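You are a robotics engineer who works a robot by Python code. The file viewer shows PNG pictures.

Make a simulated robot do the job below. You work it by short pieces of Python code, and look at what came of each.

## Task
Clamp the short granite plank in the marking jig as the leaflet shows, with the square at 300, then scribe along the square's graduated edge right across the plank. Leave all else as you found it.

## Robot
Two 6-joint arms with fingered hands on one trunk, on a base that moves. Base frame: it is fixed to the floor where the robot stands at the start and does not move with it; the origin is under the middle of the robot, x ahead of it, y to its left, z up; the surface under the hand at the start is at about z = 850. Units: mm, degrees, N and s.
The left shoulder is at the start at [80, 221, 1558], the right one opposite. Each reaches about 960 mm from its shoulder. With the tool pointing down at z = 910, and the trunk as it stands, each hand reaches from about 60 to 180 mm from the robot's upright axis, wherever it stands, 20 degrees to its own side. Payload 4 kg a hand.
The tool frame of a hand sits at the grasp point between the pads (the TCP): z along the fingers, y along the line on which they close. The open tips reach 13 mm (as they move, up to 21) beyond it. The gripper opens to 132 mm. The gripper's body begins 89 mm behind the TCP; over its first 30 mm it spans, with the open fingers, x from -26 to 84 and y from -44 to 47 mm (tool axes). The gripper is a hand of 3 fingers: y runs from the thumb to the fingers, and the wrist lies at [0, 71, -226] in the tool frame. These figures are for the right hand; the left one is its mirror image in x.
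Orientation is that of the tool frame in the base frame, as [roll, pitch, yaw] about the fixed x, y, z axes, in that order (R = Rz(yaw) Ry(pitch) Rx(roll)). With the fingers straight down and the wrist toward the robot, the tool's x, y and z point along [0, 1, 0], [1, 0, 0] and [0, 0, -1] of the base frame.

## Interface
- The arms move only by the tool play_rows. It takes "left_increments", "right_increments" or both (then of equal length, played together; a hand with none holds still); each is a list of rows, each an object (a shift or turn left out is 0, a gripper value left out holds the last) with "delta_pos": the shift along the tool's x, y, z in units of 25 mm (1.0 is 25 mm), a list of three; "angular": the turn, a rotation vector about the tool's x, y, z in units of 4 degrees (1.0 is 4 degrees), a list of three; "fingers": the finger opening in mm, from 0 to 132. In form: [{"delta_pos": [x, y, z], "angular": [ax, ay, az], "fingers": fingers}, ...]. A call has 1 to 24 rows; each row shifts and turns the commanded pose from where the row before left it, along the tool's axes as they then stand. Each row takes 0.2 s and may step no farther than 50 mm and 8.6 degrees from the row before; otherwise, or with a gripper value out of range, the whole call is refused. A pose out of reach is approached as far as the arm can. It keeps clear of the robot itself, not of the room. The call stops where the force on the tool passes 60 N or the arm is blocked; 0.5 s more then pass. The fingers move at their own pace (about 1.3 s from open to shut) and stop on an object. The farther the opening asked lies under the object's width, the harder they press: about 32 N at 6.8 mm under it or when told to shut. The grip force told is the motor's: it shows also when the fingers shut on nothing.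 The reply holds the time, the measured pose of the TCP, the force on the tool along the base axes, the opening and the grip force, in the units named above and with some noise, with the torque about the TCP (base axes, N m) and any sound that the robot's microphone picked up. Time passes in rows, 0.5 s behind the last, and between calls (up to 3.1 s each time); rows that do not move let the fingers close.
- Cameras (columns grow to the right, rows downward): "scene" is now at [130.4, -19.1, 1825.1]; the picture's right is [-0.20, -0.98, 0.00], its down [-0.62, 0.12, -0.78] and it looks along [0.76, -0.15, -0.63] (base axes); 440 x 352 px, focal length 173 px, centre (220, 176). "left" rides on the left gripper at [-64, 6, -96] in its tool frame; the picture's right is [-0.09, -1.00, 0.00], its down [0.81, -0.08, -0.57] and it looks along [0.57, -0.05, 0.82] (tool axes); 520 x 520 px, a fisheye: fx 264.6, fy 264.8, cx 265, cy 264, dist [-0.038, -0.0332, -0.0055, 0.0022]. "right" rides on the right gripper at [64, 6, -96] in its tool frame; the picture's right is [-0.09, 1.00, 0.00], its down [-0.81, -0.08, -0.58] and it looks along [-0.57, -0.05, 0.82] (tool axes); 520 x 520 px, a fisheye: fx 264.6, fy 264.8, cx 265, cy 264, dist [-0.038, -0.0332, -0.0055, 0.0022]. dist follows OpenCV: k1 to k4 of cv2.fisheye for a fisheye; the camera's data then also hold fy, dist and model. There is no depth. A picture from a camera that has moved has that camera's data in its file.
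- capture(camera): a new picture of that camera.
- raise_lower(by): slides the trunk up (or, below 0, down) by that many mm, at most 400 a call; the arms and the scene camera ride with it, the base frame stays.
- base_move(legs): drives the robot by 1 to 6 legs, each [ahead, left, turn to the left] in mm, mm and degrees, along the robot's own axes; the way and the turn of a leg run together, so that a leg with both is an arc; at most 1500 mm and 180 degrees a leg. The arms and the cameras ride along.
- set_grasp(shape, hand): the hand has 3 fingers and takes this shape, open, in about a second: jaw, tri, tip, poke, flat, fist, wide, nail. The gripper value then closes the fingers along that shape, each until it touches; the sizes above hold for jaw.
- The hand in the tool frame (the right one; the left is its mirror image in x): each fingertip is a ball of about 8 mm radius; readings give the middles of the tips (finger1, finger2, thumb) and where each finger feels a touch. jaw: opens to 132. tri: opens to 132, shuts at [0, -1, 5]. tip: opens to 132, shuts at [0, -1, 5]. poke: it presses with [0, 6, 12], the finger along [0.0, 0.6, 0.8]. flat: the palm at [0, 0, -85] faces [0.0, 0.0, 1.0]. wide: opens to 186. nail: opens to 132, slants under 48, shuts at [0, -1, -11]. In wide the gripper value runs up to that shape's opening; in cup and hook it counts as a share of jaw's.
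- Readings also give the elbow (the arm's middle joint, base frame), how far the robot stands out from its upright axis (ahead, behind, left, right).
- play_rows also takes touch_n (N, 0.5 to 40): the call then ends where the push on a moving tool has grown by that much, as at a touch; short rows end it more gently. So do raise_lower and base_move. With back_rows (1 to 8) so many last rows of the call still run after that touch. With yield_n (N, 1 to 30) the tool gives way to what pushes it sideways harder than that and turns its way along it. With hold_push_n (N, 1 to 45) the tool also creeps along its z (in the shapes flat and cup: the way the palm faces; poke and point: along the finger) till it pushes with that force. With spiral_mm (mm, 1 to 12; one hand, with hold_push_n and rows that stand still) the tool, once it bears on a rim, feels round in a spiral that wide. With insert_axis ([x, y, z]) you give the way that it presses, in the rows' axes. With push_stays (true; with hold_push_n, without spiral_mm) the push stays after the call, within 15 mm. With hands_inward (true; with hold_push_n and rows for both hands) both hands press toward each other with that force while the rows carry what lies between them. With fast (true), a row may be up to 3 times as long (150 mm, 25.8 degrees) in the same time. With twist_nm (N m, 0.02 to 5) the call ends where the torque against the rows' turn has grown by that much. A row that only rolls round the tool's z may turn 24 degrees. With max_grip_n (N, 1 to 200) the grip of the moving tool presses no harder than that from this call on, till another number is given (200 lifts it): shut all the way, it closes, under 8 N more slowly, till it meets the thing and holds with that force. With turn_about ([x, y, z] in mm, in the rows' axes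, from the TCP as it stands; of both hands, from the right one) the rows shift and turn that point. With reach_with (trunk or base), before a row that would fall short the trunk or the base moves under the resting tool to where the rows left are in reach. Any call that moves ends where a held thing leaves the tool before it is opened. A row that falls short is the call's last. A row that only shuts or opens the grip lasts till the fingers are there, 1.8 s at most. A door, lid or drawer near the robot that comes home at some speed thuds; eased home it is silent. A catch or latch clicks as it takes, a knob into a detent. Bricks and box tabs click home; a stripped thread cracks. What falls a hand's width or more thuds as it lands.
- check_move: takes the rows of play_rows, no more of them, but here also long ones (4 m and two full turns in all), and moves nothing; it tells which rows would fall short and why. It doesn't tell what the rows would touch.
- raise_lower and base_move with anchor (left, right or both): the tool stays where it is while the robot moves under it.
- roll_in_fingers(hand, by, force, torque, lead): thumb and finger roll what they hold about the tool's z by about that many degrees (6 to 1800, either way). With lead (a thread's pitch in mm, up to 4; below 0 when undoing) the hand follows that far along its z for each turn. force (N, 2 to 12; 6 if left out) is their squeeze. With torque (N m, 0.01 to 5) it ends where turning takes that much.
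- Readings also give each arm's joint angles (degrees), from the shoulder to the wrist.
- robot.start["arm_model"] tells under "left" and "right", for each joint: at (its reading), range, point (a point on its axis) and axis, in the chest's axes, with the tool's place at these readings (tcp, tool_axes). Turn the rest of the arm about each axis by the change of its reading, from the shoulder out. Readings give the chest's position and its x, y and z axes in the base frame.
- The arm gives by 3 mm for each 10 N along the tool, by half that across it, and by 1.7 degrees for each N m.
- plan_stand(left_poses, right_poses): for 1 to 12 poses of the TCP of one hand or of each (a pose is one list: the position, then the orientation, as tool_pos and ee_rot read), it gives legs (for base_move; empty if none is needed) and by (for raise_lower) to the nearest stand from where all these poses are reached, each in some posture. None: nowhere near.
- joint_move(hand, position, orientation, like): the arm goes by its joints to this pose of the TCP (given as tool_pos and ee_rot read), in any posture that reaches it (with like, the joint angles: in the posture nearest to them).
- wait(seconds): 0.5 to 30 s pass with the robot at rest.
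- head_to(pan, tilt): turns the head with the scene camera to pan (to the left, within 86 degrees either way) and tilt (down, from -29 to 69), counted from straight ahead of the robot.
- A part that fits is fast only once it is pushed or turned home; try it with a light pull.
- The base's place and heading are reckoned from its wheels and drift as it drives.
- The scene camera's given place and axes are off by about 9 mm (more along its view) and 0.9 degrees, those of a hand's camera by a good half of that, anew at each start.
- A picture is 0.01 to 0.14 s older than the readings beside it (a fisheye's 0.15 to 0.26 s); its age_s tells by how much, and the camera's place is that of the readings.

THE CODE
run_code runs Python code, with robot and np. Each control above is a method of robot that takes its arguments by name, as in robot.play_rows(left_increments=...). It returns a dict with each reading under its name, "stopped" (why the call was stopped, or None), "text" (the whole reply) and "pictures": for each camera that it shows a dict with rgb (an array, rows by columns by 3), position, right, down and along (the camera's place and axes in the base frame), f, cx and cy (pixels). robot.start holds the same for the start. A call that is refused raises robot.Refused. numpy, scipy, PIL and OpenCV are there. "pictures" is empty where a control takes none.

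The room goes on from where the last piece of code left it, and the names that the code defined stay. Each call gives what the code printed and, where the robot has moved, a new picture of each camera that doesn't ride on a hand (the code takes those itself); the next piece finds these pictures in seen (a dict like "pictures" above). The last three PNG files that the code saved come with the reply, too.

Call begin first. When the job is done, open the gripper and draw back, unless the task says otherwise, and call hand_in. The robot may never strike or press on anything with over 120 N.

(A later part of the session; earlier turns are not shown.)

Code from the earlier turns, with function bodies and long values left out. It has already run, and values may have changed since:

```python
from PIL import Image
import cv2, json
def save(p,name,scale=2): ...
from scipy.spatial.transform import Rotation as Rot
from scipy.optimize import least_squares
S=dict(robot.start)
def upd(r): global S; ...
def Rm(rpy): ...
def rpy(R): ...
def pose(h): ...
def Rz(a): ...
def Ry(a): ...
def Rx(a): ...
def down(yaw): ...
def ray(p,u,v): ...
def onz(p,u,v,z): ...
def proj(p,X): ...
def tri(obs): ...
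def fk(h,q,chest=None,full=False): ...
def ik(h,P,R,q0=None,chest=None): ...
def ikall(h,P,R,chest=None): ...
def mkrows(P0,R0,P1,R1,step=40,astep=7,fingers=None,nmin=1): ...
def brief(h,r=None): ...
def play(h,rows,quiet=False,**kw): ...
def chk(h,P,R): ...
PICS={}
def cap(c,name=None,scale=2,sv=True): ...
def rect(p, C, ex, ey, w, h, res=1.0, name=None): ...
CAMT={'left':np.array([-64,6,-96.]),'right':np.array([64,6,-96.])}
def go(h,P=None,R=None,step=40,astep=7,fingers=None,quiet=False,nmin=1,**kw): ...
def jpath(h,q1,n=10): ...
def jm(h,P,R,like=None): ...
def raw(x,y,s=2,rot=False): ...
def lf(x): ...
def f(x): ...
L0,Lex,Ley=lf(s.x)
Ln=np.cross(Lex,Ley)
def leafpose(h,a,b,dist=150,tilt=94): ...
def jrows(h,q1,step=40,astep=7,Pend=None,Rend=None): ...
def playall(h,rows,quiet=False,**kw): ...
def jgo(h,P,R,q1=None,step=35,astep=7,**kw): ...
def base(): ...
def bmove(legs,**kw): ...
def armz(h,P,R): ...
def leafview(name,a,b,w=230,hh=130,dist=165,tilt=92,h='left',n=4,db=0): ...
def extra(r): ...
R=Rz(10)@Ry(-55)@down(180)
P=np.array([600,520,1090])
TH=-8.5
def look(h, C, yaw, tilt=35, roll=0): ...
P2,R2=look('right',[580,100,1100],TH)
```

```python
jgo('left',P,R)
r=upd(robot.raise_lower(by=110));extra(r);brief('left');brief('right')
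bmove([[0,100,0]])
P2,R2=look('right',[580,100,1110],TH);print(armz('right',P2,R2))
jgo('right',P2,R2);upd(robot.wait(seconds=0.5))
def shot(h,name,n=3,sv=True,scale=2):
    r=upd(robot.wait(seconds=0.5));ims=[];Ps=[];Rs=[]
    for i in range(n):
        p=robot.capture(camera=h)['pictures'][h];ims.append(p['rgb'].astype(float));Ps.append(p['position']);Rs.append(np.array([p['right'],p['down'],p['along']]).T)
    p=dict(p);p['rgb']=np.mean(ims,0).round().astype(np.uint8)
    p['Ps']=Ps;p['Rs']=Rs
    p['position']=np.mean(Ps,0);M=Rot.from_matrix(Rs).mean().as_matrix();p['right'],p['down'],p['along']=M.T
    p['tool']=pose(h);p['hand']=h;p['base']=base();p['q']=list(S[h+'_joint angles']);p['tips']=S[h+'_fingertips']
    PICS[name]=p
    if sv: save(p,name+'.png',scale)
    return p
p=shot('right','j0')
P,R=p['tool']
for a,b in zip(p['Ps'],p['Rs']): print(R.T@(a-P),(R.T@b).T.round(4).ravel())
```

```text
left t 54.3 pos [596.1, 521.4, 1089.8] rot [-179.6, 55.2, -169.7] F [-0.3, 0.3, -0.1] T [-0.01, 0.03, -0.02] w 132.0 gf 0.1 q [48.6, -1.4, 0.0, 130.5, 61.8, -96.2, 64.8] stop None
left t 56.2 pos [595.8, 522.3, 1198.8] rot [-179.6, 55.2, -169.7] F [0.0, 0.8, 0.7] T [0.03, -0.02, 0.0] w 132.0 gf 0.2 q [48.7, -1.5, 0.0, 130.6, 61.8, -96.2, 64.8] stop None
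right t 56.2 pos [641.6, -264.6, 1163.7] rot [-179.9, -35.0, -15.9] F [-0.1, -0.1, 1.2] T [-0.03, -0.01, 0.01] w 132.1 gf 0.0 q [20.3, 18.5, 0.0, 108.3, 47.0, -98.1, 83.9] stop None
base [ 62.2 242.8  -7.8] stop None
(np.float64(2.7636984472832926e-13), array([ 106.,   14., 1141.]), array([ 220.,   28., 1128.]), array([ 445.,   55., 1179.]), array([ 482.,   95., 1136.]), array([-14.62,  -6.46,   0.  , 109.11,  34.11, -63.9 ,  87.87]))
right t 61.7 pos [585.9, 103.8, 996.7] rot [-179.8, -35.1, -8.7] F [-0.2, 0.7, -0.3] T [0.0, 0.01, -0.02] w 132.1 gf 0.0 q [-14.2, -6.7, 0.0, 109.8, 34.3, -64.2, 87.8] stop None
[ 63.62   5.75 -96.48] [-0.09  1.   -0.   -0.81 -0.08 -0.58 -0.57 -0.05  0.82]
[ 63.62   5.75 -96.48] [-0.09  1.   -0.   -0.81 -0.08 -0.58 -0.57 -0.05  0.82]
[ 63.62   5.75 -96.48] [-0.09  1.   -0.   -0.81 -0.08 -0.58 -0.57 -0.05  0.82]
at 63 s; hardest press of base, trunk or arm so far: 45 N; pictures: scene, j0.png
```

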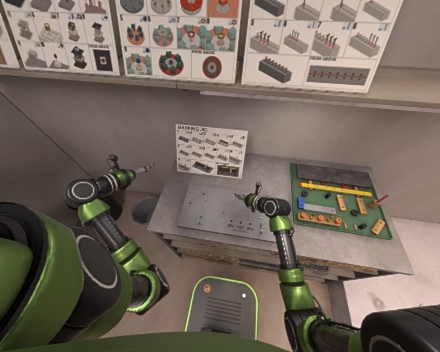

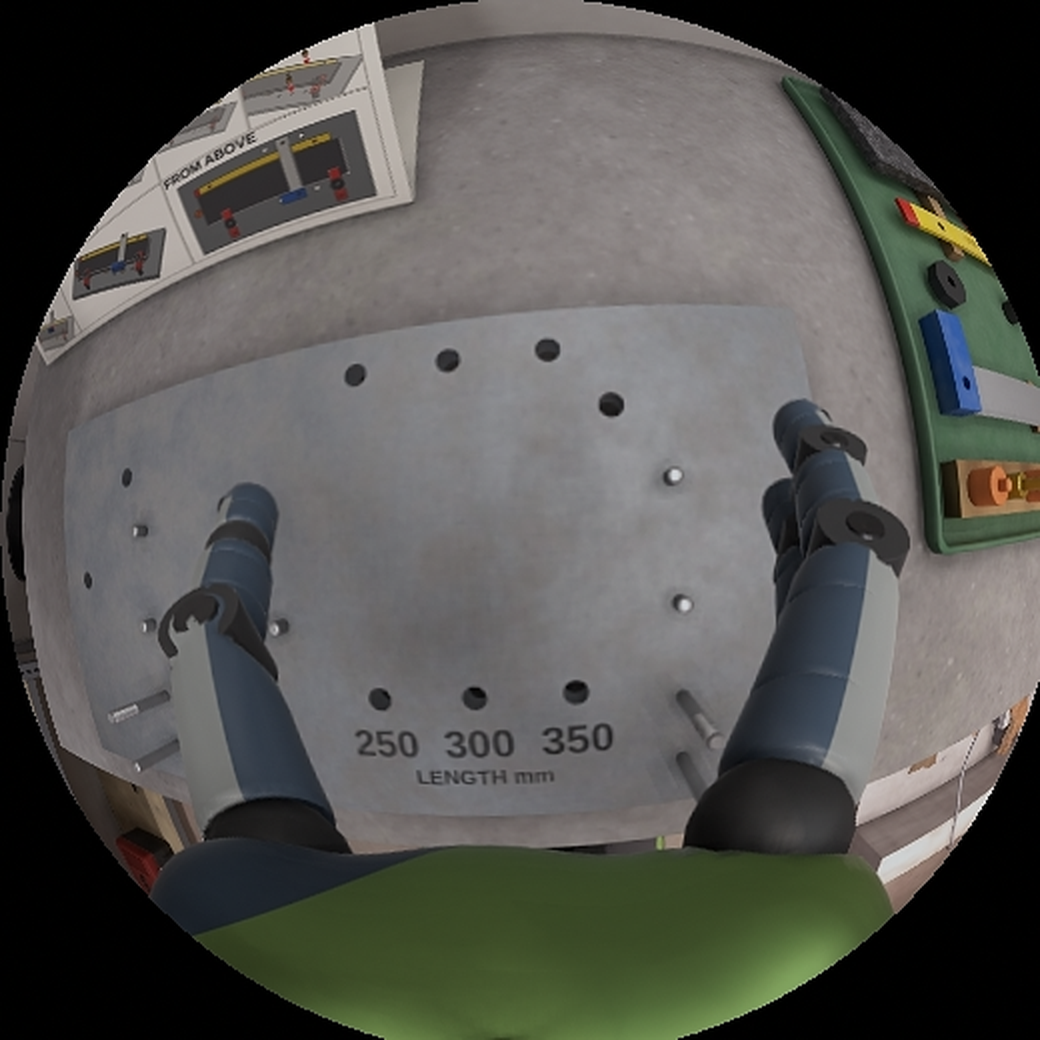

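```python
def shot(h,name,n=4,sv=True,scale=2):
    ims=[];Ps=[];Rs=[];TP=[];TR=[];Fs=[];tips=[]
    for i in range(n):
        r=upd(robot.wait(seconds=0.5))
        p=robot.capture(camera=h)['pictures'][h];ims.append(p['rgb'].astype(float));Ps.append(p['position']);Rs.append(np.array([p['right'],p['down'],p['along']]).T)
        a,b=pose(h);TP.append(a);TR.append(b);tips.append(S[h+'_fingertips'])
    p=dict(p);p['rgb']=np.mean(ims[1:] if n>1 else ims,0).round().astype(np.uint8)
    p['position']=np.mean(Ps,0);M=Rot.from_matrix(Rs).mean().as_matrix();p['right'],p['down'],p['along']=M.T
    p['tool']=(np.mean(TP,0),Rot.from_matrix(TR).mean().as_matrix());p['hand']=h;p['base']=base();p['q']=list(S[h+'_joint angles']);p['tips']=np.mean(tips,0)
    p['nom']=(p['tool'][1].T@(p['position']-p['tool'][0]),p['tool'][1].T@M)
    if h in CAL: applycal(p)
    S[h+'_tool_pos']=list(p['tool'][0].round(2));S[h+'_ee_rot']=list(rpy(p['tool'][1]).round(3))
    PICS[name]=p
    if sv: save(p,name+'.png',scale)
    return p
CAL={}
def applycal(p,cal=None):
    t,Rc=CAL[p['hand']] if cal is None else cal
    P,R=p['tool'];p['position']=P+R@t;p['right'],p['down'],p['along']=(R@Rc).T
    return p
views=[(TH,0,[600,120,985]),(TH,35,[620,130,990]),(TH,10,[560,200,1000]),(TH-45,15,[600,120,985]),(TH+40,25,[610,100,990]),(TH-70,5,[590,100,985]),(TH,20,[600,300,990]),(TH,0,[570,310,990])]
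VP=[]
for yaw,tilt,P in views:
    R=down(yaw)@Ry(tilt);VP.append((np.array(P,float),R));print(yaw,tilt,armz('right',P,R))
for yaw in (-110,-130,-160,172,150):
    print(yaw,ikall('right',np.array([590,120,985]),down(yaw)))
```

```text
-8.5 0 (np.float64(1.1352705742720823e-12), array([ 249.,   27., 1168.]), array([ 364.,   34., 1157.]), array([ 589.,   50., 1211.]), array([ 596.,   95., 1157.]), array([-11.77,  15.81,   0.  ,  87.43,  38.98, -92.41, 108.05]))
-8.5 35 (np.float64(5.372161390094118e-13), array([ 144.,   23., 1143.]), array([ 257.,   41., 1128.]), array([ 482.,   79., 1175.]), array([ 519.,  119., 1131.]), array([-17.34,  -0.66,   0.  , 102.13,  32.83, -61.43,  89.66]))
-8.5 10 (np.float64(3.9104779910135003e-13), array([ 188.,   40., 1151.]), array([ 299.,   73., 1149.]), array([ 511.,  136., 1222.]), array([ 527.,  179., 1169.]), array([-24.35,   6.63,   0.  , 101.59,  32.16, -82.2 , 114.52]))
-53.5 15 (np.float64(7.799434190969998e-12), array([ 180.,   36., 1149.]), array([ 292.,   66., 1141.]), array([ 508.,  125., 1203.]), array([ 553.,  140., 1151.]), array([-22.99,   5.31,   0.  ,  99.94,   3.23, -63.19, 152.88]))
31.5 25 (np.float64(3.891383112165776e-12), array([ 224.,   10., 1160.]), array([ 339.,    3., 1146.]), array([ 566.,  -10., 1194.]), array([ 561.,   40., 1146.]), array([  -4.41,   11.77,    0.  ,   90.26,   47.36, -104.25,   57.32]))
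-78.5 5 (np.float64(16.1939453276165), array([ 185.,   30., 1150.]), array([ 299.,   51., 1144.]), array([ 518.,   90., 1210.]), array([ 563.,   99., 1156.]), array([-18.02,   5.79,   0.  , 100.51,   0.51, -66.16, 173.  ]))
-8.5 20 (np.float64(2.0564907601377662e-13), array([ 215.,   75., 1161.]), array([ 315.,  131., 1149.]), array([ 513.,  241., 1202.]), array([ 538.,  283., 1152.]), array([-36.95,  12.69,   0.  ,  90.33,  22.73, -65.09, 117.83]))
-8.5 0 (np.float64(2.5614041589720468e-11), array([ 253.,   88., 1177.]), array([ 356.,  139., 1164.]), array([ 559.,  240., 1216.]), array([ 566.,  285., 1162.]), array([-34.23,  19.25,   0.  ,  83.36,  32.57, -79.01, 125.45]))
-110 [array([ -24.93,    8.49,    0.  ,   97.27,  -23.78,  -73.53, -142.72]), array([-24.91,   8.5 ,   0.  ,  97.25, 156.23,  73.52,  37.26])]
-130 [array([ -27.06,   11.25,    0.  ,   93.68,  -33.71,  -83.19, -123.27]), array([-27.03,  11.27,   0.  ,  93.66, 146.3 ,  83.18,  56.71])]
-160 [array([ -28.23,   16.7 ,    0.  ,   86.19,  -40.68, -100.19,  -98.1 ]), array([-28.21,  16.72,   0.  ,  86.17, 139.33, 100.17,  81.89])]
172 [array([ -27.29,   22.04,    0.  ,   78.34,  -39.1 , -115.54,  -75.18]), array([-27.27,  22.06,   0.  ,  78.31, 140.9 , 115.52, 104.81])]
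150 []
at 63 s; hardest press of base, trunk or arm so far: 45 N; pictures: none, as the robot has not moved
```

```python
p=shot('right','c0',sv=False)
views=[(TH,0,[600,120,985]),(TH,35,[640,130,985]),(TH+40,25,[610,100,990]),(TH-45,15,[600,120,985]),(TH-20,45,[650,200,990]),(TH,20,[600,300,990]),(TH,0,[570,310,990]),(TH+25,20,[620,300,985]),(TH,10,[560,200,1000])]
for i,(yaw,tilt,P) in enumerate(views):
    jgo('right',P,down(yaw)@Ry(tilt),quiet=True);shot('right','c%d'%(i+1),sv=False)
def sheet(names,fn,cols=3):
    ims=[PICS[n]['rgb'] for n in names]
    while len(ims)%cols: ims.append(ims[0]*0)
    Image.fromarray(np.vstack([np.hstack(ims[i:i+cols]) for i in range(0,len(ims),cols)])).save(fn)
sheet(['c%d'%i for i in range(1,10)],'sh.png')
```

```text
at 101 s; hardest press of base, trunk or arm so far: 45 N; pictures: scene, sh.png
```

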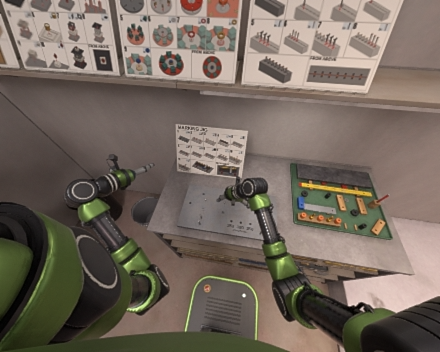

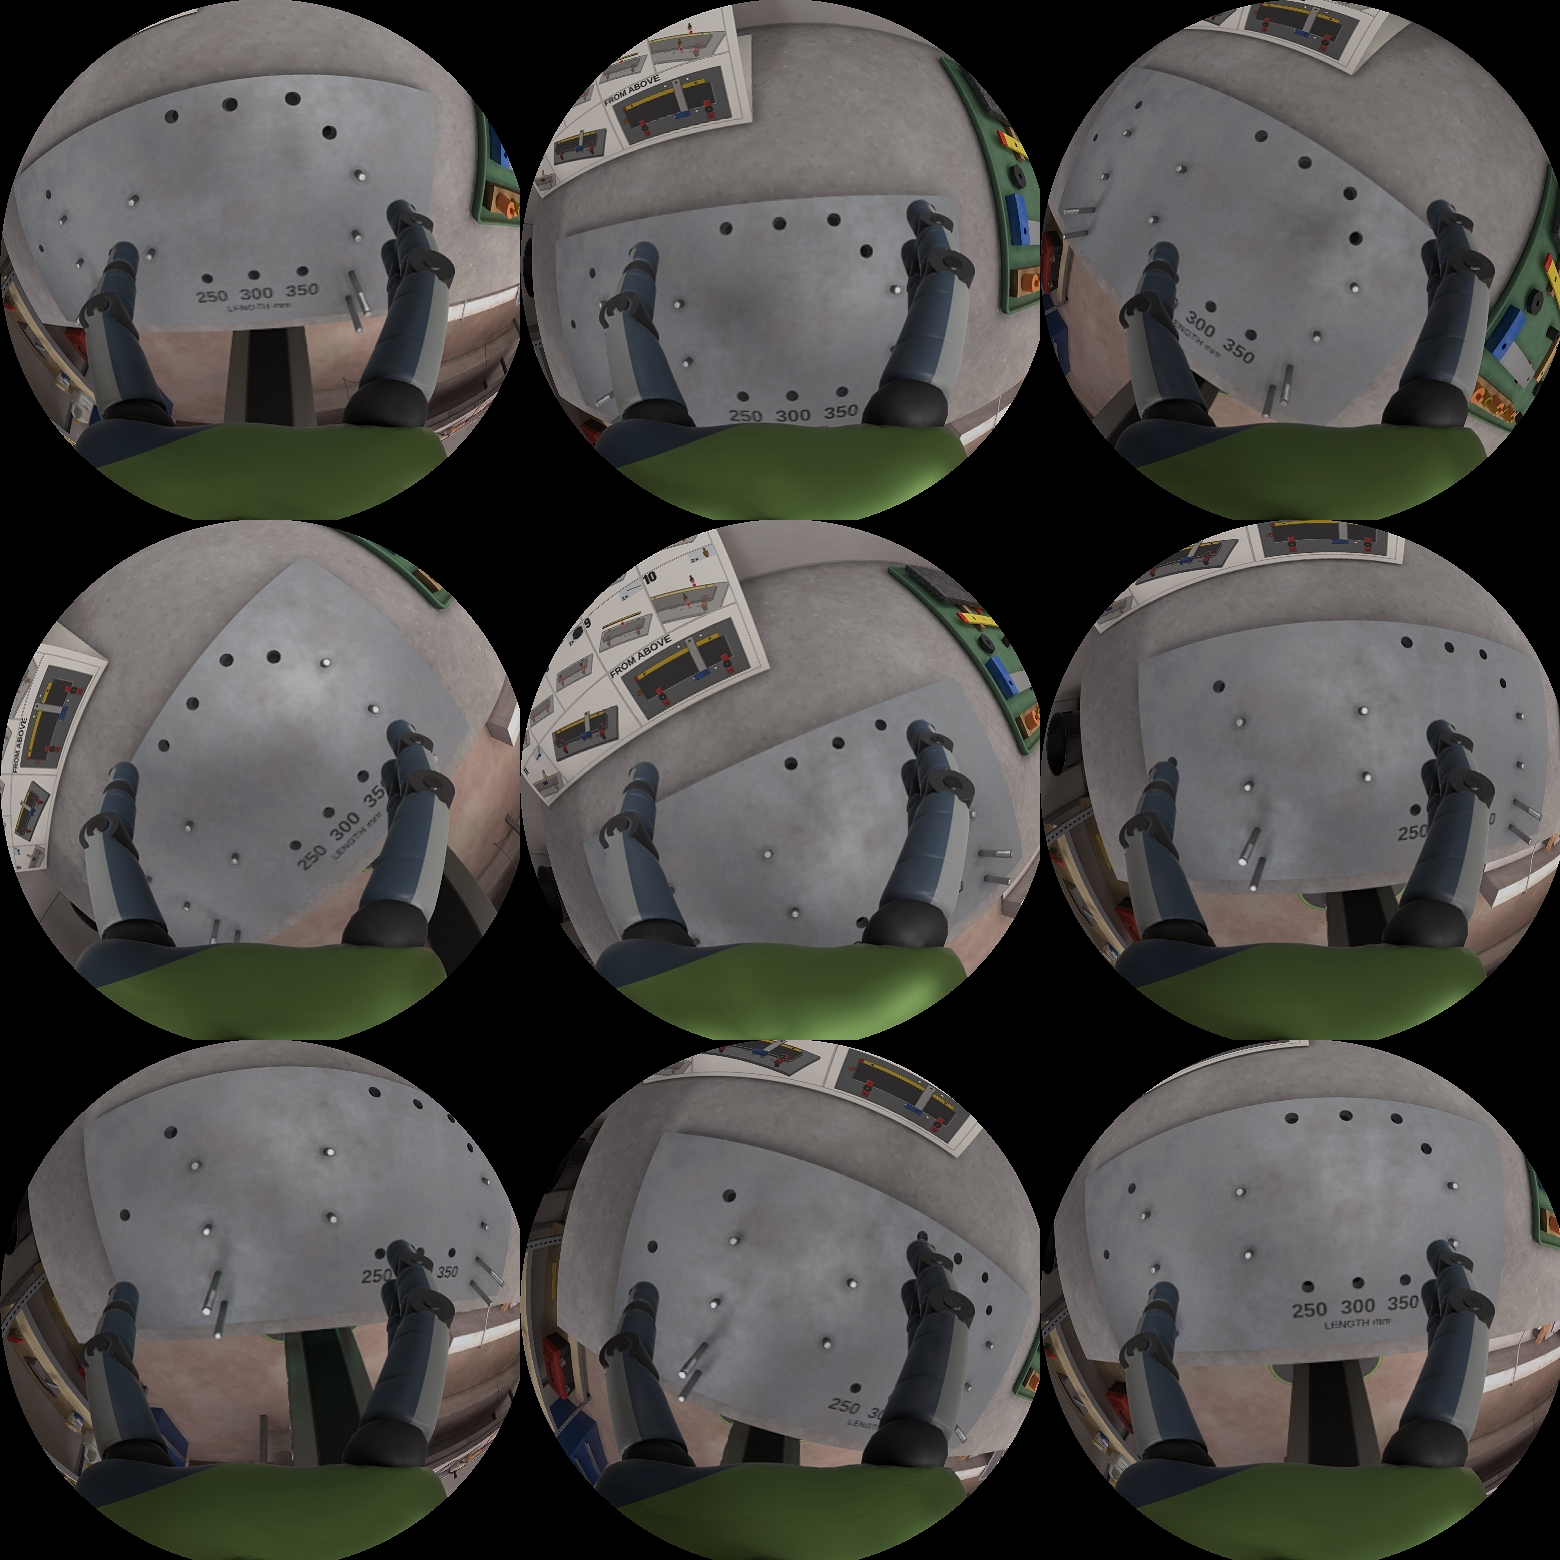

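```python
from scipy import ndimage as ndi
def circ(p,C,r0,dark=True,search=7,chan=None,res=0.2,minc=12,dbg=None,rr=2.0):
    # fit a circle of radius about r0 lying level at height C[2]; returns centre, radius, rms, fraction of good edge
    C=np.array(C,float);W=2*(r0+search+4)
    im=rect(p,C,[1,0,0],[0,1,0],W,W,res).astype(np.float32)
    g=im.mean(2) if chan is None else chan(im)
    if not dark: g=-g
    n=g.shape[0];yy,xx=np.mgrid[:n,:n];k=int((r0+2)/res)+1
    ky,kx=np.mgrid[-k:k+1,-k:k+1];d=np.hypot(kx,ky)*res
    K=((d>r0+.3)&(d<r0+2)).astype(np.float32);K/=K.sum();K2=((d<r0-.3)&(d>r0-2)).astype(np.float32);K-=K2/K2.sum()
    sc=cv2.filter2D(g,-1,K);sc[np.hypot(xx-n/2,yy-n/2)*res>search]=-1e9
    cy,cx=np.unravel_index(sc.argmax(),sc.shape);c=np.array([cx,cy],float);r=r0/res
    gs=ndi.gaussian_filter(g,1.0)
    for it in range(3):
        an=np.linspace(0,2*np.pi,72,endpoint=False);rs=r+np.arange(-rr/res,rr/res+.1,.25)
        v=ndi.map_coordinates(gs,[c[1]+np.sin(an)[:,None]*rs,c[0]+np.cos(an)[:,None]*rs],order=1,mode='nearest')
        dv=ndi.gaussian_filter1d(np.gradient(v,axis=1),3,axis=1);i=dv.argmax(1);con=v[:,-4:].mean(1)-v[:,:4].mean(1)
        ok=(con>minc)&(i>1)&(i<len(rs)-2)
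        if ok.sum()<12: return None
        pts=c+np.c_[np.cos(an),np.sin(an)]*rs[i][:,None];pts=pts[ok]
        s=least_squares(lambda x:np.hypot(*(pts-x[:2]).T)-x[2],[c[0],c[1],r],loss='soft_l1',f_scale=.15/res)
        c=s.x[:2];r=s.x[2]
    X=C+np.array([(c[0]+.5)*res-W/2,W/2-(c[1]+.5)*res,0])
    if dbg is not None:
        o=np.ascontiguousarray(np.clip(im*1.3,0,255).astype(np.uint8));cv2.circle(o,(int(c[0]*16),int(c[1]*16)),int(r*16),(0,255,0),1,cv2.LINE_AA,4);dbg.append(o)
    return X,r*res,np.sqrt(np.mean(s.fun**2))*res,ok.mean()
p=PICS['c1']
H0={n:onz(p,*uv,862) for n,uv in dict(B250=(171,116),B300=(230,104),B350=(293,98),SR=(329,132),F250=(207,278),F300=(254,274),F350=(302,270),SL=(48,194),SE=(41,248)).items()}
names=['c%d'%i for i in range(10)]
def gather(H,names,search=9):
    obs=[]
    for nm in names:
        p=PICS[nm]
        for k,X in H.items():
            uv=proj(p,X)
            if np.hypot(*(uv-260))>243: continue
            f=circ(p,X,6,search=search)
            if f and f[3]>.9 and f[2]<.35 and 5<f[1]<7: obs.append((nm,k,proj(p,f[0]),f[1],f[2]))
    return obs
obs=gather(H0,names);print(len(obs))
def bundle(h,obs,H,prior=True):
    ks=list(H);nms=sorted(set(o[0] for o in obs));t0,Rc0=PICS[nms[0]]['nom']
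    def unpack(x):
        cal=(t0+x[:3],Rc0@Rot.from_rotvec(x[3:6],degrees=True).as_matrix())
        Hn={k:np.r_[x[7+2*i:9+2*i],x[6]] for i,k in enumerate(ks)};return cal,Hn,x[7+2*len(ks):].reshape(-1,6)
    def f(x):
        cal,Hn,dv=unpack(x);cams={}
        for n,d in zip(nms,dv):
            q=dict(PICS[n]);P,R=q['tool'];q['tool']=(P+d[:3],Rot.from_rotvec(d[3:],degrees=True).as_matrix()@R);cams[n]=applycal(q,cal)
        r=[(proj(cams[n],Hn[k])-uv)/.2 for n,k,uv,_,_ in obs]
        return np.r_[np.ravel(r),(dv/np.array([.3,.3,.3,.08,.08,.08])).ravel(),x[:3]/5,x[3:6]/.7]
    x0=np.r_[np.zeros(6),list(H.values())[0][2],np.ravel([H[k][:2] for k in ks]),np.zeros(6*len(nms))]
    s=least_squares(f,x0,loss='soft_l1',f_scale=2);cal,Hn,dv=unpack(s.x)
    sd=np.sqrt(np.diag(np.linalg.inv(s.jac.T@s.jac)))
    print('cal',s.x[:7],'sd',sd[:7],'px rms',.2*np.sqrt(np.mean(s.fun[:2*len(obs)]**2)));print(dv)
    return cal,Hn
cal,H1=bundle('right',obs,H0)
CAL['right']=cal
for n in names: applycal(PICS[n])
obs=gather(H1,names,4);print(len(obs),np.mean([o[3] for o in obs]))
cal,H1=bundle('right',obs,H1);CAL['right']=cal
for n in names: applycal(PICS[n])
for k in H1: print(k,H1[k],sum(o[1]==k for o in obs),np.mean([o[3] for o in obs if o[1]==k]))
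```

```text
69
cal [  0.35   3.81 -11.12   0.68   0.03  -0.12 872.98] sd [0.43 0.41 0.5  0.08 0.06 0.08 0.58] px rms 0.07106841296823131
[[-0.52  0.18 -0.23  0.02  0.08 -0.02]
 [ 0.16  0.    0.82  0.02  0.02  0.04]
 [ 0.14 -0.37 -0.31 -0.04 -0.05 -0.15]
 [ 0.13  0.38  0.22  0.08 -0.01 -0.04]
 [ 0.23 -0.23 -0.33 -0.04 -0.07  0.08]
 [-0.   -0.03 -0.   -0.   -0.   -0.02]
 [-0.52 -0.47  0.32 -0.1   0.06 -0.09]
 [-0.23  0.21  0.03  0.06  0.04  0.02]
 [ 0.28  0.03 -0.45  0.04 -0.04  0.08]
 [ 0.12  0.22  0.13  0.02  0.    0.03]]
70 6.145155592248958
cal [  0.35   3.81 -11.11   0.68   0.03  -0.12 872.96] sd [0.43 0.41 0.5  0.08 0.06 0.08 0.58] px rms 0.06998615346630378
[[-0.53  0.18 -0.23  0.02  0.08 -0.02]
 [ 0.16  0.    0.82  0.02  0.02  0.04]
 [ 0.13 -0.36 -0.31 -0.04 -0.05 -0.15]
 [ 0.13  0.38  0.23  0.08 -0.01 -0.04]
 [ 0.24 -0.23 -0.34 -0.04 -0.07  0.08]
 [-0.   -0.03 -0.   -0.   -0.   -0.02]
 [-0.52 -0.47  0.32 -0.1   0.06 -0.09]
 [-0.23  0.21  0.03  0.06  0.04  0.02]
 [ 0.28  0.03 -0.45  0.04 -0.04  0.08]
 [ 0.12  0.21  0.13  0.02  0.    0.03]]
B250 [677.53 179.71 872.96] 9 6.169256101504654
B300 [670.4  130.18 872.96] 9 6.174917345805631
B350 [663.22  80.6  872.96] 9 6.177047286176761
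SR [628.83  57.28 872.96] 8 6.149992842970894
F250 [511.31 203.75 872.96] 8 6.127162046183952
F300 [504.14 154.16 872.96] 6 6.074795637454435
F350 [496.97 104.65 872.96] 7 6.154083262148011
SL [673.01 364.31 872.96] 8 6.146550988812715
SE [615.25 435.54 872.96] 6 6.092150195423414
at 101 s; hardest press of base, trunk or arm so far: 45 N; pictures: none, as the robot has not moved
```

```python
d=(H1['B300']-H1['F300']+H1['B250']-H1['F250']+H1['B350']-H1['F350'])/3
e=H1['SR']-H1['SL']
print(np.degrees(np.arctan2(d[1],d[0])),np.linalg.norm(d),np.degrees(np.arctan2(e[1],e[0]))+90)
JT=np.degrees(np.arctan2(e[1],e[0]))+90; JO=H1['F300'].copy()
JIG=dict(o=JO.copy(),th=JT)
def Jm(J=None):
    J=J or JIG; return Rz(J['th']-90)
def j2w(u,v,z=0,J=None):
    J=J or JIG; return J['o']+Jm(J)@np.array([u,v,z],float)
def w2j(X,J=None):
    J=J or JIG; return Jm(J).T@(np.array(X)-J['o'])
HJ={k:w2j(X) for k,X in H1.items()}
for k in HJ:print(k,HJ[k])
def jrect(p,u,v,z,w,h,res,name=None,J=None):
    M=Jm(J);return rect(p,j2w(u,v,z,J),M[:,0],M[:,1],w,h,res,name)
_=jrect(PICS['c7'],-60,60,0,560,300,0.5,'a.png')
_=jrect(PICS['c1'],-60,60,0,560,300,0.5,'b.png')
```

```text
-8.222785086378751 167.9675302621725 -8.18829330419976
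B250 [-49.98 167.99   0.  ]
B300 [  0.06 167.98   0.  ]
B350 [ 50.16 167.94   0.  ]
SR [ 78.14 137.23   0.  ]
F250 [-50.1    0.04   0.  ]
F300 [0. 0. 0.]
F350 [50.03 -0.04  0.  ]
SL [-232.06  137.23    0.  ]
SE [-294.33   69.91    0.  ]
at 101 s; hardest press of base, trunk or arm so far: 45 N; pictures: a.png, b.png
```

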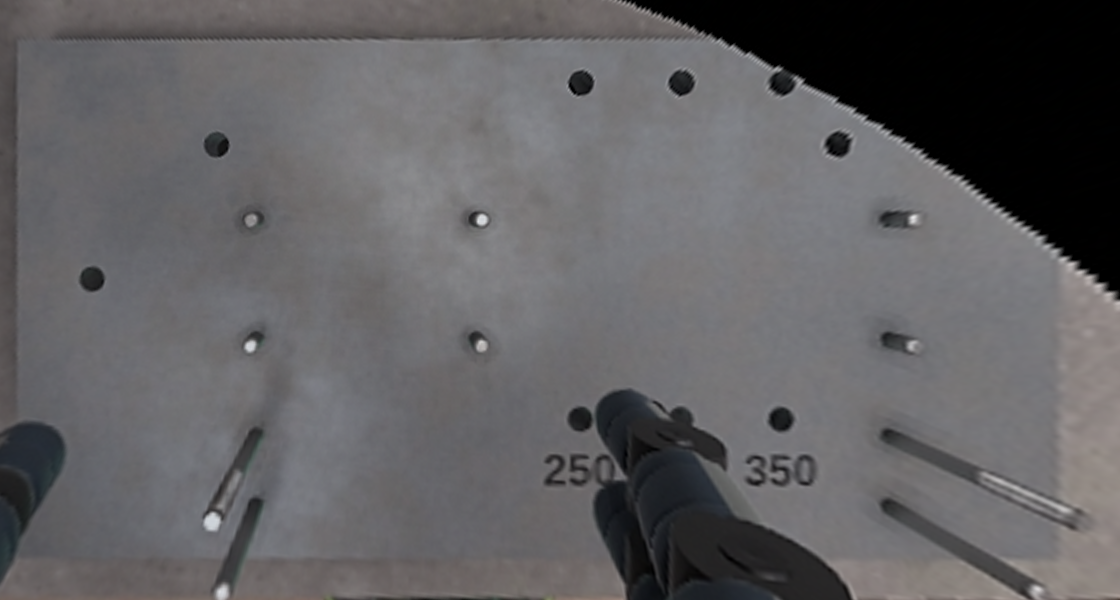

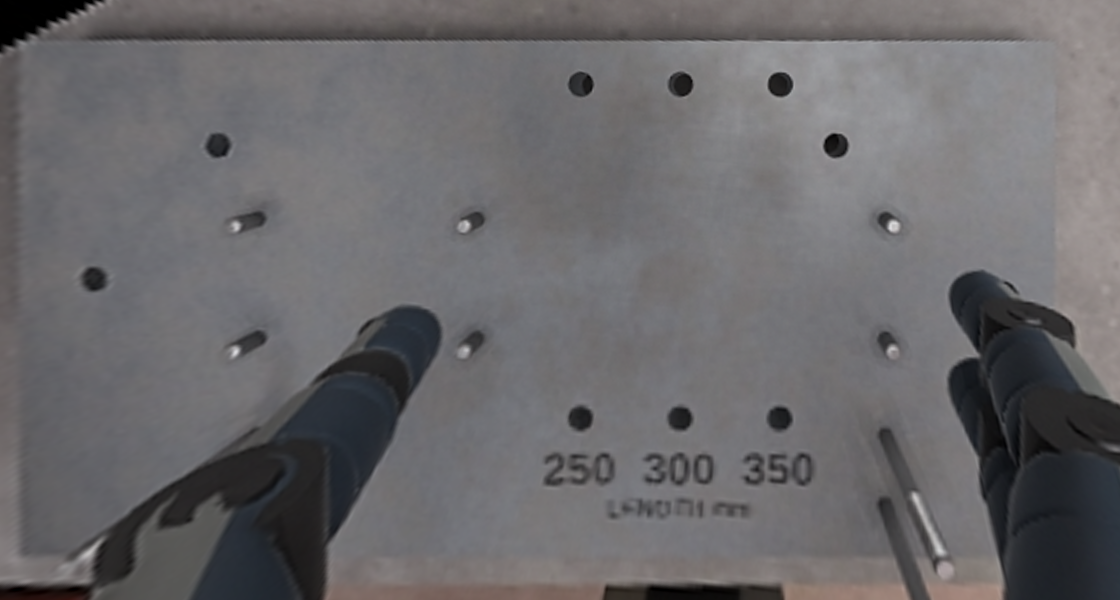

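```python
def tri_circ(names,X,r0,dark,search=4,minf=.6,chan=None,minc=12,it=2,verbose=False,rr=1.5):
    X=np.array(X,float)
    for k in range(it):
        o=[];rs=[]
        for nm in names:
            p=PICS[nm];uv=proj(p,X)
            if np.hypot(*(uv-260))>240: continue
            f=circ(p,X,r0,dark,search=search if k==0 else 2,chan=chan,minc=minc,rr=rr)
            if verbose and f: print(nm,f)
            if f and f[3]>minf and f[2]<.5 and abs(f[1]-r0)<max(1,.15*r0): o.append((p,*proj(p,f[0])));rs.append(f[1])
        if len(o)<2: return None
        X,e=tri(o)
        while len(o)>2 and max(np.linalg.norm(a) for a in e)>1:
            i=int(np.argmax([np.linalg.norm(a) for a in e]));o.pop(i);rs.pop(i);X,e=tri(o)
    return X,len(o),np.mean(rs),np.abs(e).max()
for u in (-212,-102,103):
    for v in (100,40):
        f=tri_circ(names,j2w(u,v,11),2.8,False,minc=25);print(u,v,f and (w2j(f[0]),f[1:]))
for u in (-212,103):
    for v,z in ((-8,65),(-43,50)):
        f=tri_circ(names,j2w(u,v,z),3.2,False,search=7,minc=20);print(u,v,f and (w2j(f[0]),f[1:]))
M=Jm();ims=[]
for nm,u in (('c7',103),('c1',103),('c6',-212),('c9',103),('c3',-212),('c0',-212)):
    ims.append(rect(PICS[nm],j2w(u,0,35),M[:,1],[0,0,1],130,90,0.3))
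Image.fromarray(np.vstack([np.hstack(ims[:3]),np.hstack(ims[3:])])).save('a.png')
```

```text
-212 100 (array([-212.35,   99.7 ,    8.85]), (7, np.float64(2.494002167412807), np.float64(0.8)))
-212 40 (array([-212.48,   39.69,    9.47]), (8, np.float64(2.66887743332829), np.float64(0.9)))
-102 100 (array([-101.7 ,   99.71,   10.86]), (8, np.float64(2.776924634951511), np.float64(0.7)))
-102 40 (array([-101.81,   39.78,   10.91]), (9, np.float64(2.778460228735565), np.float64(0.7)))
103 100 (array([102.81,  99.93,  12.04]), (7, np.float64(2.6446844348116807), np.float64(0.7)))
103 40 (array([103.06,  40.1 ,  10.88]), (8, np.float64(2.727069736989279), np.float64(0.8)))
-212 -8 (array([-212.09,   -8.31,   62.3 ]), (4, np.float64(3.052268948163589), np.float64(0.7)))
-212 -43 (array([-212.47,  -43.5 ,   49.76]), (3, np.float64(2.5569827011328), np.float64(0.6)))
103 -8 (array([104.08,  -9.74,  60.  ]), (2, np.float64(2.959202096565317), np.float64(0.5)))
103 -43 (array([103.22, -42.68,  50.22]), (4, np.float64(2.54796119190335), np.float64(0.7)))
at 101 s; hardest press of base, trunk or arm so far: 45 N; pictures: a.png
```

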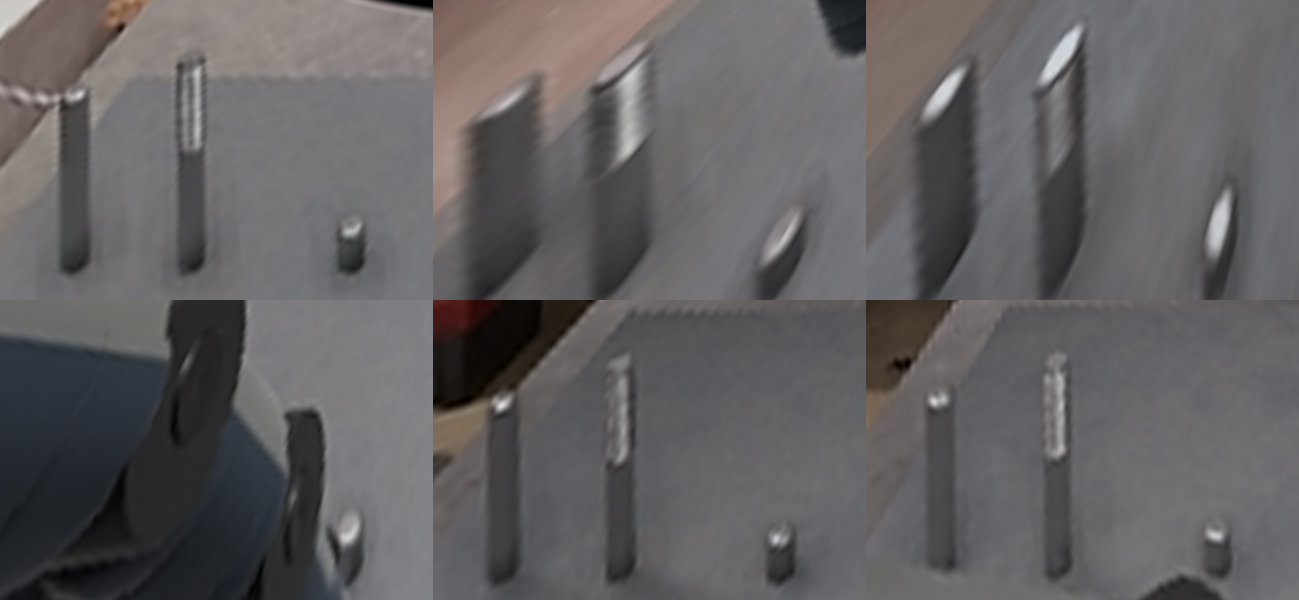

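```python
def meas(h,n=3):
    TP=[];TR=[];F=[];T=[]
    for i in range(n):
        upd(robot.wait(seconds=0.5));a,b=pose(h);TP.append(a);TR.append(b);F.append(S[h+'_force']);T.append(S[h+'_torque'])
    P=np.mean(TP,0);R=Rot.from_matrix(TR).mean().as_matrix()
    S[h+'_tool_pos']=[float(x) for x in P.round(2)];S[h+'_ee_rot']=[float(x) for x in rpy(R).round(3)];S[h+'_force']=[float(x) for x in np.mean(F,0).round(2)];S[h+'_torque']=[float(x) for x in np.mean(T,0).round(3)]
    return P,R
def fine(h,P,R,tol=.4,atol=.15,n=3):
    for i in range(n):
        P0,R0=meas(h,3)
        e=np.linalg.norm(P0-P);a=np.degrees(Rot.from_matrix(R0.T@R).magnitude())
        if e<tol and a<atol: break
        go(h,P,R,step=15,astep=4,quiet=True)
    else: P0,R0=meas(h,3)
    return P0-P,Rot.from_matrix(P0 is None or R0@R.T).as_rotvec(degrees=True)
def grip(h,w,rows=1,**kw):
    return play(h,[{'fingers':float(w)}]*rows,**kw)
def dz(h,d,step=4,**kw):
    P,R=pose(h);return go(h,P+[0,0,d],R,step=step,**kw)
JT=JIG['th']
jgo('right',j2w(0,70,60),down(JT),quiet=True);grip('right',0)
print(fine('right',j2w(0,70,25),down(JT)));print(S['right_fingertips'])
dz('right',-20,step=1,touch_n=3);meas('right');brief('right');print(S['right_fingertips'])
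```

```text
right t 107.6 pos [573.3, 146.2, 934.0] rot [-179.9, 0.0, -7.7] F [-0.2, -0.2, -0.3] T [0.02, -0.03, 0.0] w 0.0 gf 32.0 q [-15.2, 11.1, 0.0, 85.6, 38.6, -85.4, 106.0] stop None
   > left_mean force: [0.16, 0.19, -0.04]
   > right_mean force: [-0.05, -0.03, 0.09]
(array([-1.22,  0.21, -0.26]), array([ 0.  , -0.  , -0.11]))
[[12.9, 1.3, 3.3], [-11.4, 1.1, 3.3], [-0.1, 1.6, 0.0]]
right t 123.3 pos [574.6, 144.6, 882.9] rot [-180.0, 0.1, -8.3] F [0.3, 0.5, 0.4] T [0.03, 0.0, -0.02] w 0.0 gf 32.0 q [-15.2, 11.5, 0.0, 76.9, 39.3, -78.7, 101.1] stop stopped in row 17 (right hand): the force on the tool changed by as much as was asked; the commanded pose now lies on the row's line, as far along as the tool got
   > stopped in row 17 (right hand): the force on the tool changed by as much as was asked; the commanded pose now lies on the row's line, as far along as the tool got
right t 125.2 pos [574.27, 144.37, 882.8] rot [180.0, 0.0, -8.3] F [-0.03, 0.27, 1.1] T [0.023, 0.007, 0.02] w 0.0 gf 32.1 q [-15.1, 11.5, 0.0, 76.8, 39.3, -78.6, 101.0] stop None
[[12.9, 1.3, 3.3], [-11.4, 1.1, 3.3], [-0.1, 1.6, 0.0]]
at 125 s; hardest press of base, trunk or arm so far: 45 N; pictures: scene
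```

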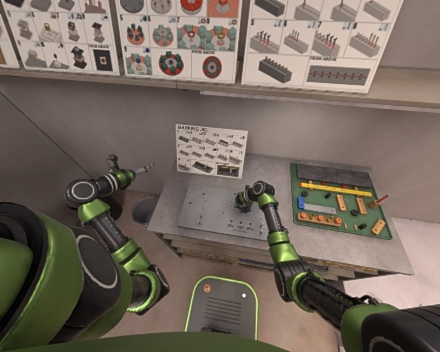

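```python
dz('right',40,step=20,quiet=True)
P0,R0=meas('right',5);print(P0,rpy(R0))
for d in ([1,0,0],[1,0,0],[1,0,0],[-1,0,0],[-1,0,0],[-1,0,0],[0,1,0],[0,1,0],[0,-1,0],[0,-1,0],[0,0,0],[0,0,0],[0,0,1],[0,0,1],[0,0,-1],[0,0,-1]):
    r=upd(robot.play_rows(right_increments=[{'delta_pos':list(map(float,R0.T@np.array(d)/25))}]))
    P,R=meas('right',4);print(d,P-P0,rpy(R),S['chest position'])
xs=[]
for i in range(12):
    upd(robot.wait(seconds=.5));xs.append(S['right_tool_pos']+S['right_force']+S['right_torque'])
print(np.std(xs,0))
```

```text
[571.9 144.1 924.3] [180.    0.   -8.3]
[1, 0, 0] [ 1.5 -0.5 -0.1] [180.    0.   -8.3] [65.2, 245.7, 1517.2]
[1, 0, 0] [4.6  0.98 1.28] [180.    0.   -8.3] [65.2, 245.7, 1517.2]
[1, 0, 0] [ 3.9 -0.3 -0.6] [180.    0.   -8.3] [65.2, 245.7, 1517.2]
[-1, 0, 0] [ 3.03 -0.4  -0.2 ] [180.    0.   -8.3] [65.2, 245.7, 1517.2]
[-1, 0, 0] [ 2.45 -0.07 -0.27] [180.    0.   -8.3] [65.2, 245.7, 1517.2]
[-1, 0, 0] [ 1.12  0.5  -0.17] [180.    0.   -8.3] [65.2, 245.7, 1517.2]
[0, 1, 0] [1.2 1.  0.2] [180.    0.   -8.3] [65.2, 245.7, 1517.2]
[0, 1, 0] [1.58 2.3  0.7 ] [180.    0.   -8.3] [65.2, 245.7, 1517.2]
[0, -1, 0] [ 1.2  -0.02  0.18] [180.    0.   -8.3] [65.2, 245.7, 1517.2]
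[0, -1, 0] [0.73 0.6  0.1 ] [180.    0.   -8.3] [65.2, 245.7, 1517.2]
[0, 0, 0] [0.7 0.6 0.1] [180.    0.   -8.3] [65.2, 245.7, 1517.2]
[0, 0, 0] [0.7 0.6 0.1] [180.    0.   -8.3] [65.2, 245.7, 1517.2]
[0, 0, 1] [0.9  0.18 0.4 ] [180.    0.   -8.3] [65.2, 245.7, 1517.2]
[0, 0, 1] [ 1.7 -1.4  2.8] [180.    0.   -8.3] [65.2, 245.7, 1517.2]
[0, 0, -1] [ 1.1 -0.6  2.3] [180.    0.   -8.3] [65.2, 245.7, 1517.2]
[0, 0, -1] [ 3.08  0.43 -0.3 ] [180.    0.   -8.3] [65.2, 245.7, 1517.2]
[0.   0.   0.   0.51 0.48 0.38 0.02 0.02 0.02]
at 193 s; hardest press of base, trunk or arm so far: 45 N; pictures: scene
```

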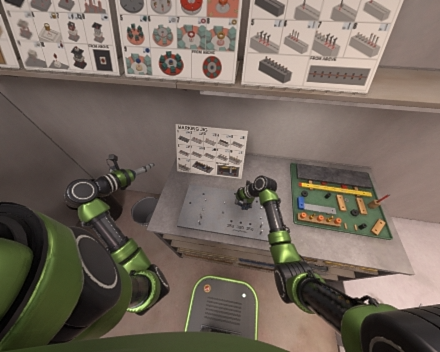

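```python
HJ={k:np.r_[v[:2],0] for k,v in HJ.items()}
FEAT={k:(v,6.15,True) for k,v in HJ.items()}
def detect(p,search=5,feats=None,J=None):
    obs=[]
    for k,(X,r,dark) in (feats or FEAT).items():
        Xw=j2w(*X,J=J);uv=proj(p,Xw)
        if np.hypot(*(uv-260))>243: continue
        f=circ(p,Xw,r,dark,search=search)
        if f and f[3]>.88 and f[2]<.35 and abs(f[1]-r)<.7: obs.append((k,np.array(X,float),proj(p,f[0])))
    return obs
def locate(p,search=5,sp=3.,sa=.15,feats=None,verbose=True):
    # true tool pose in the frame in which the jig is JIG
    obs=detect(p,search,feats);P,R=p['tool']
    if len(obs)<2: print('few',len(obs)); 
    if not obs: return None
    def mk(x):
        q=dict(p);q['tool']=(P+x[:3],Rot.from_rotvec(x[3:],degrees=True).as_matrix()@R);return applycal(q)
    def f(x):
        q=mk(x);return np.r_[np.ravel([(proj(q,j2w(*X))-uv)/.15 for k,X,uv in obs]),x[:3]/np.array([sp,sp,1.]),x[3:]/np.array([sa,sa,max(sa,sp/6)])]
    s=least_squares(f,np.zeros(6),loss='soft_l1',f_scale=2);q=mk(s.x);q['corr']=s.x
    if verbose: print('loc',[o[0] for o in obs],'corr',s.x,'rms %.2f'%(.15*np.sqrt(np.mean(s.fun[:2*len(obs)]**2))))
    return q
grip('right',100,quiet=True)
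p=shot('right','t',n=2);q0=locate(p);P0,R0=p['tool']
for d in ([1,0,0],[1,0,0],[1,0,0],[-1,0,0],[-1,0,0],[-1,0,0],[0,1,0],[0,1,0],[0,-1,0],[0,-1,0],[0,0,1],[0,0,-1],[.4,0,0],[.4,0,0],[30,0,0],[-30,0,0]):
    r=upd(robot.play_rows(right_increments=[{'delta_pos':list(map(float,R0.T@np.array(d)/25))}]))
    p=shot('right','t',n=2,sv=False);q=locate(p,verbose=False);print(d,'read',p['tool'][0]-P0,'vis',q['tool'][0]-q0['tool'][0],q['corr'])
```

```text
> left_mean force: [-0.31, 0.12, -0.15]
   > right_mean force: [-0.2, 0.13, -0.07]
loc ['B250', 'B300', 'B350', 'SR', 'F250', 'F300', 'F350'] corr [-1.54 -0.22  0.18  0.13  0.08 -0.02] rms 0.07
[1, 0, 0] read [ 0.35 -0.8   1.3 ] vis [ 0.82 -0.18  0.64] [-1.06  0.4  -0.49  0.2   0.05 -0.01]
[1, 0, 0] read [ 0.4 -0.8  1.3] vis [ 0.86 -0.17  0.65] [-1.07  0.41 -0.47  0.2   0.07 -0.02]
[1, 0, 0] read [ 0.4 -1.1  0.9] vis [ 2.05 -0.56  0.06] [ 0.11  0.33 -0.66  0.18  0.1  -0.02]
[-1, 0, 0] read [-1.2 -0.5 -0.7] vis [0.07 0.   0.33] [-0.26  0.28  1.2   0.11  0.07 -0.02]
[-1, 0, 0] read [-2.5  -0.55  1.25] vis [-0.81 -0.48  0.67] [ 0.16 -0.15 -0.4   0.12  0.07 -0.03]
[-1, 0, 0] read [-3.4  -1.2   1.25] vis [-2.66 -1.08  1.03] [-0.79 -0.1  -0.05  0.14  0.04 -0.02]
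[0, 1, 0] read [-2.8  0.4  0.1] vis [-1.59  0.61  0.28] [-0.33 -0.    0.35  0.13  0.07 -0.04]
[0, 1, 0] read [-2.1 -0.8  0.7] vis [-1.49  1.02  0.7 ] [-0.93  1.6   0.18  0.23  0.1  -0.01]
[0, -1, 0] read [-2.7 -1.6  0.1] vis [-1.31  0.29  0.34] [-0.14  1.67  0.41  0.13  0.05 -0.03]
[0, -1, 0] read [-2.4 -1.2 -0.3] vis [-1.16 -0.23 -0.19] [-0.29  0.75  0.29  0.17  0.08 -0.02]
[0, 0, 1] read [-3.2 -0.2  1.3] vis [-1.03  0.36  1.14] [ 0.64  0.34  0.02  0.15  0.08 -0.03]
[0, 0, -1] read [-3.1 -0.7  0.7] vis [-0.91 -0.11  0.48] [ 0.66  0.37 -0.04  0.12  0.07 -0.  ]
[0.4, 0, 0] read [-1.4  0.7  0.7] vis [0.2  0.56 0.89] [ 0.07 -0.36  0.37  0.12  0.08 -0.03]
[0.4, 0, 0] read [-1.4  0.7  0.7] vis [0.18 0.55 0.88] [ 0.05 -0.37  0.35  0.12  0.09 -0.03]
[30, 0, 0] read [27.75 -0.25  0.6 ] vis [28.92  0.37  0.61] [-0.36  0.4   0.19  0.05  0.08 -0.02]
[-30, 0, 0] read [-4.1  -1.4  -0.45] vis [-2.26 -1.5   0.11] [ 0.31 -0.32  0.73  0.09  0.15 -0.  ]
at 221 s; hardest press of base, trunk or arm so far: 45 N; pictures: scene, t.png
```

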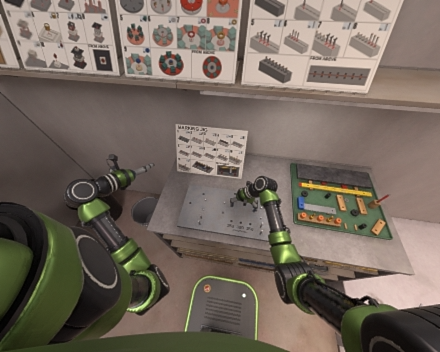

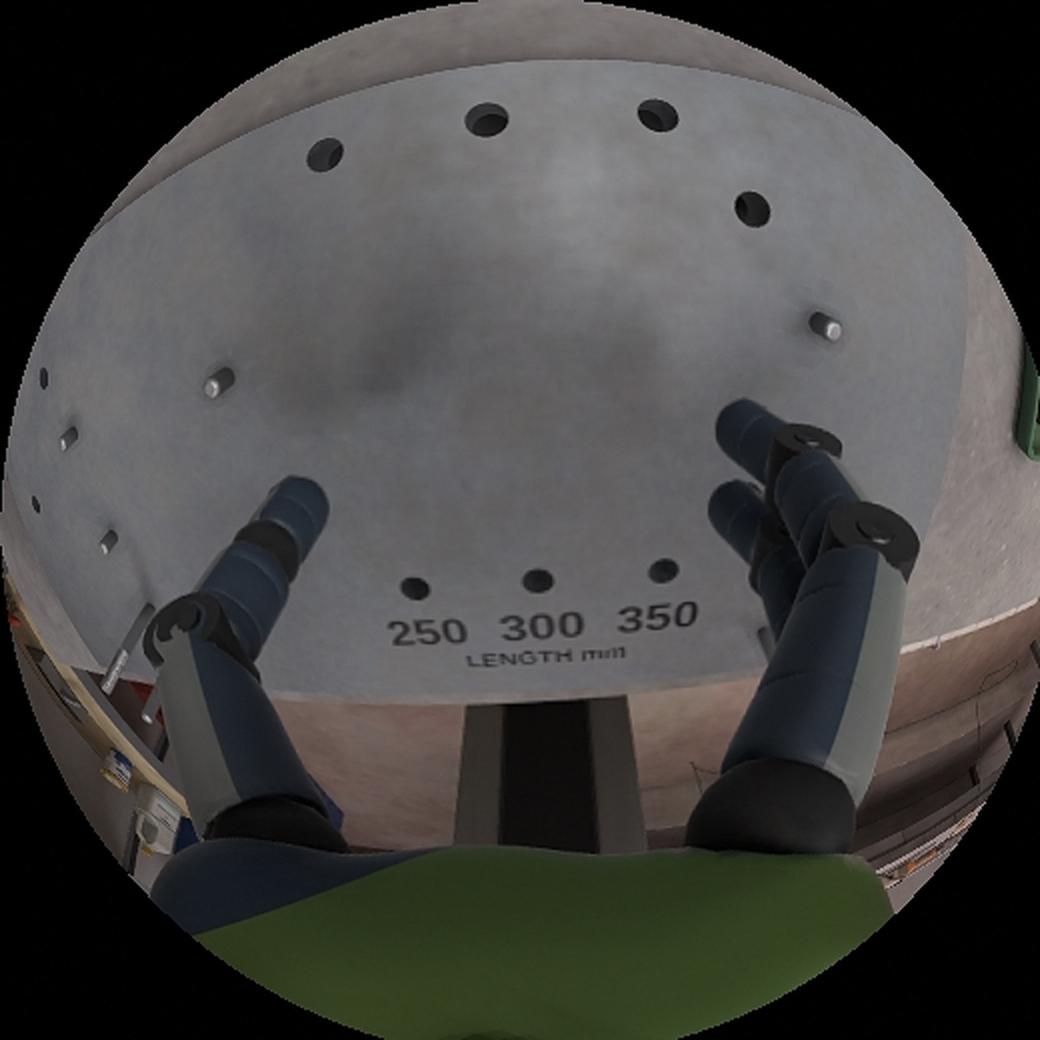

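```python
dz('right',70,step=25,quiet=True)
P2,R2=look('right',[600,-200,1130],JT);print(armz('right',P2,R2));jgo('right',P2,R2)
LV=[(JT+180,35,[600,300,1000]),(JT+180,0,[590,290,985]),(JT+180+45,15,[600,260,985]),(JT+180-35,25,[610,300,990]),(JT+180+10,45,[650,200,990]),(JT+180,10,[590,150,990]),(JT+180+30,25,[620,150,990])]
for yaw,tilt,P in LV: print(armz('left',P,down(yaw)@Ry(-tilt)))
yaw,tilt,P=LV[0];jpath('left',ik('left',P,down(yaw)@Ry(-tilt))[0],5)
```

```text
(np.float64(2.3850522395547206e-13), array([ 191.,  -43., 1155.]), array([ 284., -112., 1144.]), array([ 465., -246., 1199.]), array([ 502., -206., 1156.]), array([ 28.63,   9.62,   0.  ,  94.01,  50.9 , -93.94,  57.06]))
right t 225.5 pos [600.0, -192.8, 1015.0] rot [179.6, -34.7, -8.0] F [0.6, -0.8, 0.1] T [0.04, 0.02, 0.01] w 99.9 gf 0.0 q [28.9, 8.7, 0.0, 95.7, 50.7, -94.8, 57.3] stop None
(np.float64(6.801614472480024e-13), array([ 148.,  457., 1142.]), array([ 260.,  434., 1131.]), array([ 482.,  388., 1185.]), array([ 506.,  340., 1141.]), array([ -3.79,  -9.11,   0.  , 112.46,  40.48, -71.46,  78.39]))
(np.float64(7.956045047254044e-14), array([ 268.,  431., 1156.]), array([ 381.,  407., 1148.]), array([ 600.,  360., 1211.]), array([ 594.,  315., 1157.]), array([ -4.32,   9.81,   0.  ,  95.62,  40.54, -99.35, 103.07]))
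(np.float64(5.737500919670719e-13), array([ 208.,  433., 1144.]), array([ 311.,  382., 1138.]), array([ 511.,  282., 1203.]), array([ 549.,  254., 1151.]), array([-18.76,   0.81,   0.  , 105.25,   7.07, -64.45, 147.3 ]))
(np.float64(9.007113748900234e-13), array([ 249.,  446., 1150.]), array([ 364.,  436., 1139.]), array([ 589.,  417., 1194.]), array([ 575.,  369., 1146.]), array([   2.93,    6.5 ,    0.  ,   97.1 ,   47.76, -107.74,   56.17]))
(np.float64(2.6600951604613507e-13), array([ 191.,  440., 1143.]), array([ 289.,  382., 1119.]), array([ 488.,  266., 1149.]), array([ 528.,  222., 1112.]), array([-22.55,  -1.81,   0.  ,  99.21,  21.76, -43.67,  96.86]))
(np.float64(3.719397559851328e-12), array([ 267.,  396., 1159.]), array([ 367.,  338., 1151.]), array([ 561.,  226., 1212.]), array([ 564.,  180., 1159.]), array([-22.25,  11.72,   0.  ,  93.37,  33.64, -81.22, 110.22]))
(np.float64(6.609146359738869e-13), array([ 240.,  395., 1153.]), array([ 329.,  323., 1141.]), array([ 505.,  180., 1194.]), array([ 543.,  147., 1146.]), array([-31.2 ,   8.23,   0.  ,  94.94,   2.13, -57.27, 141.24]))
[ 605.  623. 1202.] [ 0.81  0.14 -0.57] wrist [ 409.  660. 1330.] elbow [ 191.  472. 1143.]
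[ 636.  545. 1153.] [ 0.76  0.05 -0.64] wrist [ 456.  603. 1295.] elbow [ 183.  460. 1142.]
[ 645.  461. 1102.] [ 0.7  -0.02 -0.72] wrist [ 485.  535. 1259.] elbow [ 172.  454. 1142.]
[ 633.  377. 1051.] [ 0.63 -0.06 -0.77] wrist [ 494.  461. 1222.] elbow [ 160.  452. 1142.]
[ 600.  300. 1000.] [ 0.57 -0.08 -0.82] wrist [ 482.  388. 1185.] elbow [ 148.  457. 1142.]
at 226 s; hardest press of base, trunk or arm so far: 45 N; pictures: scene
```

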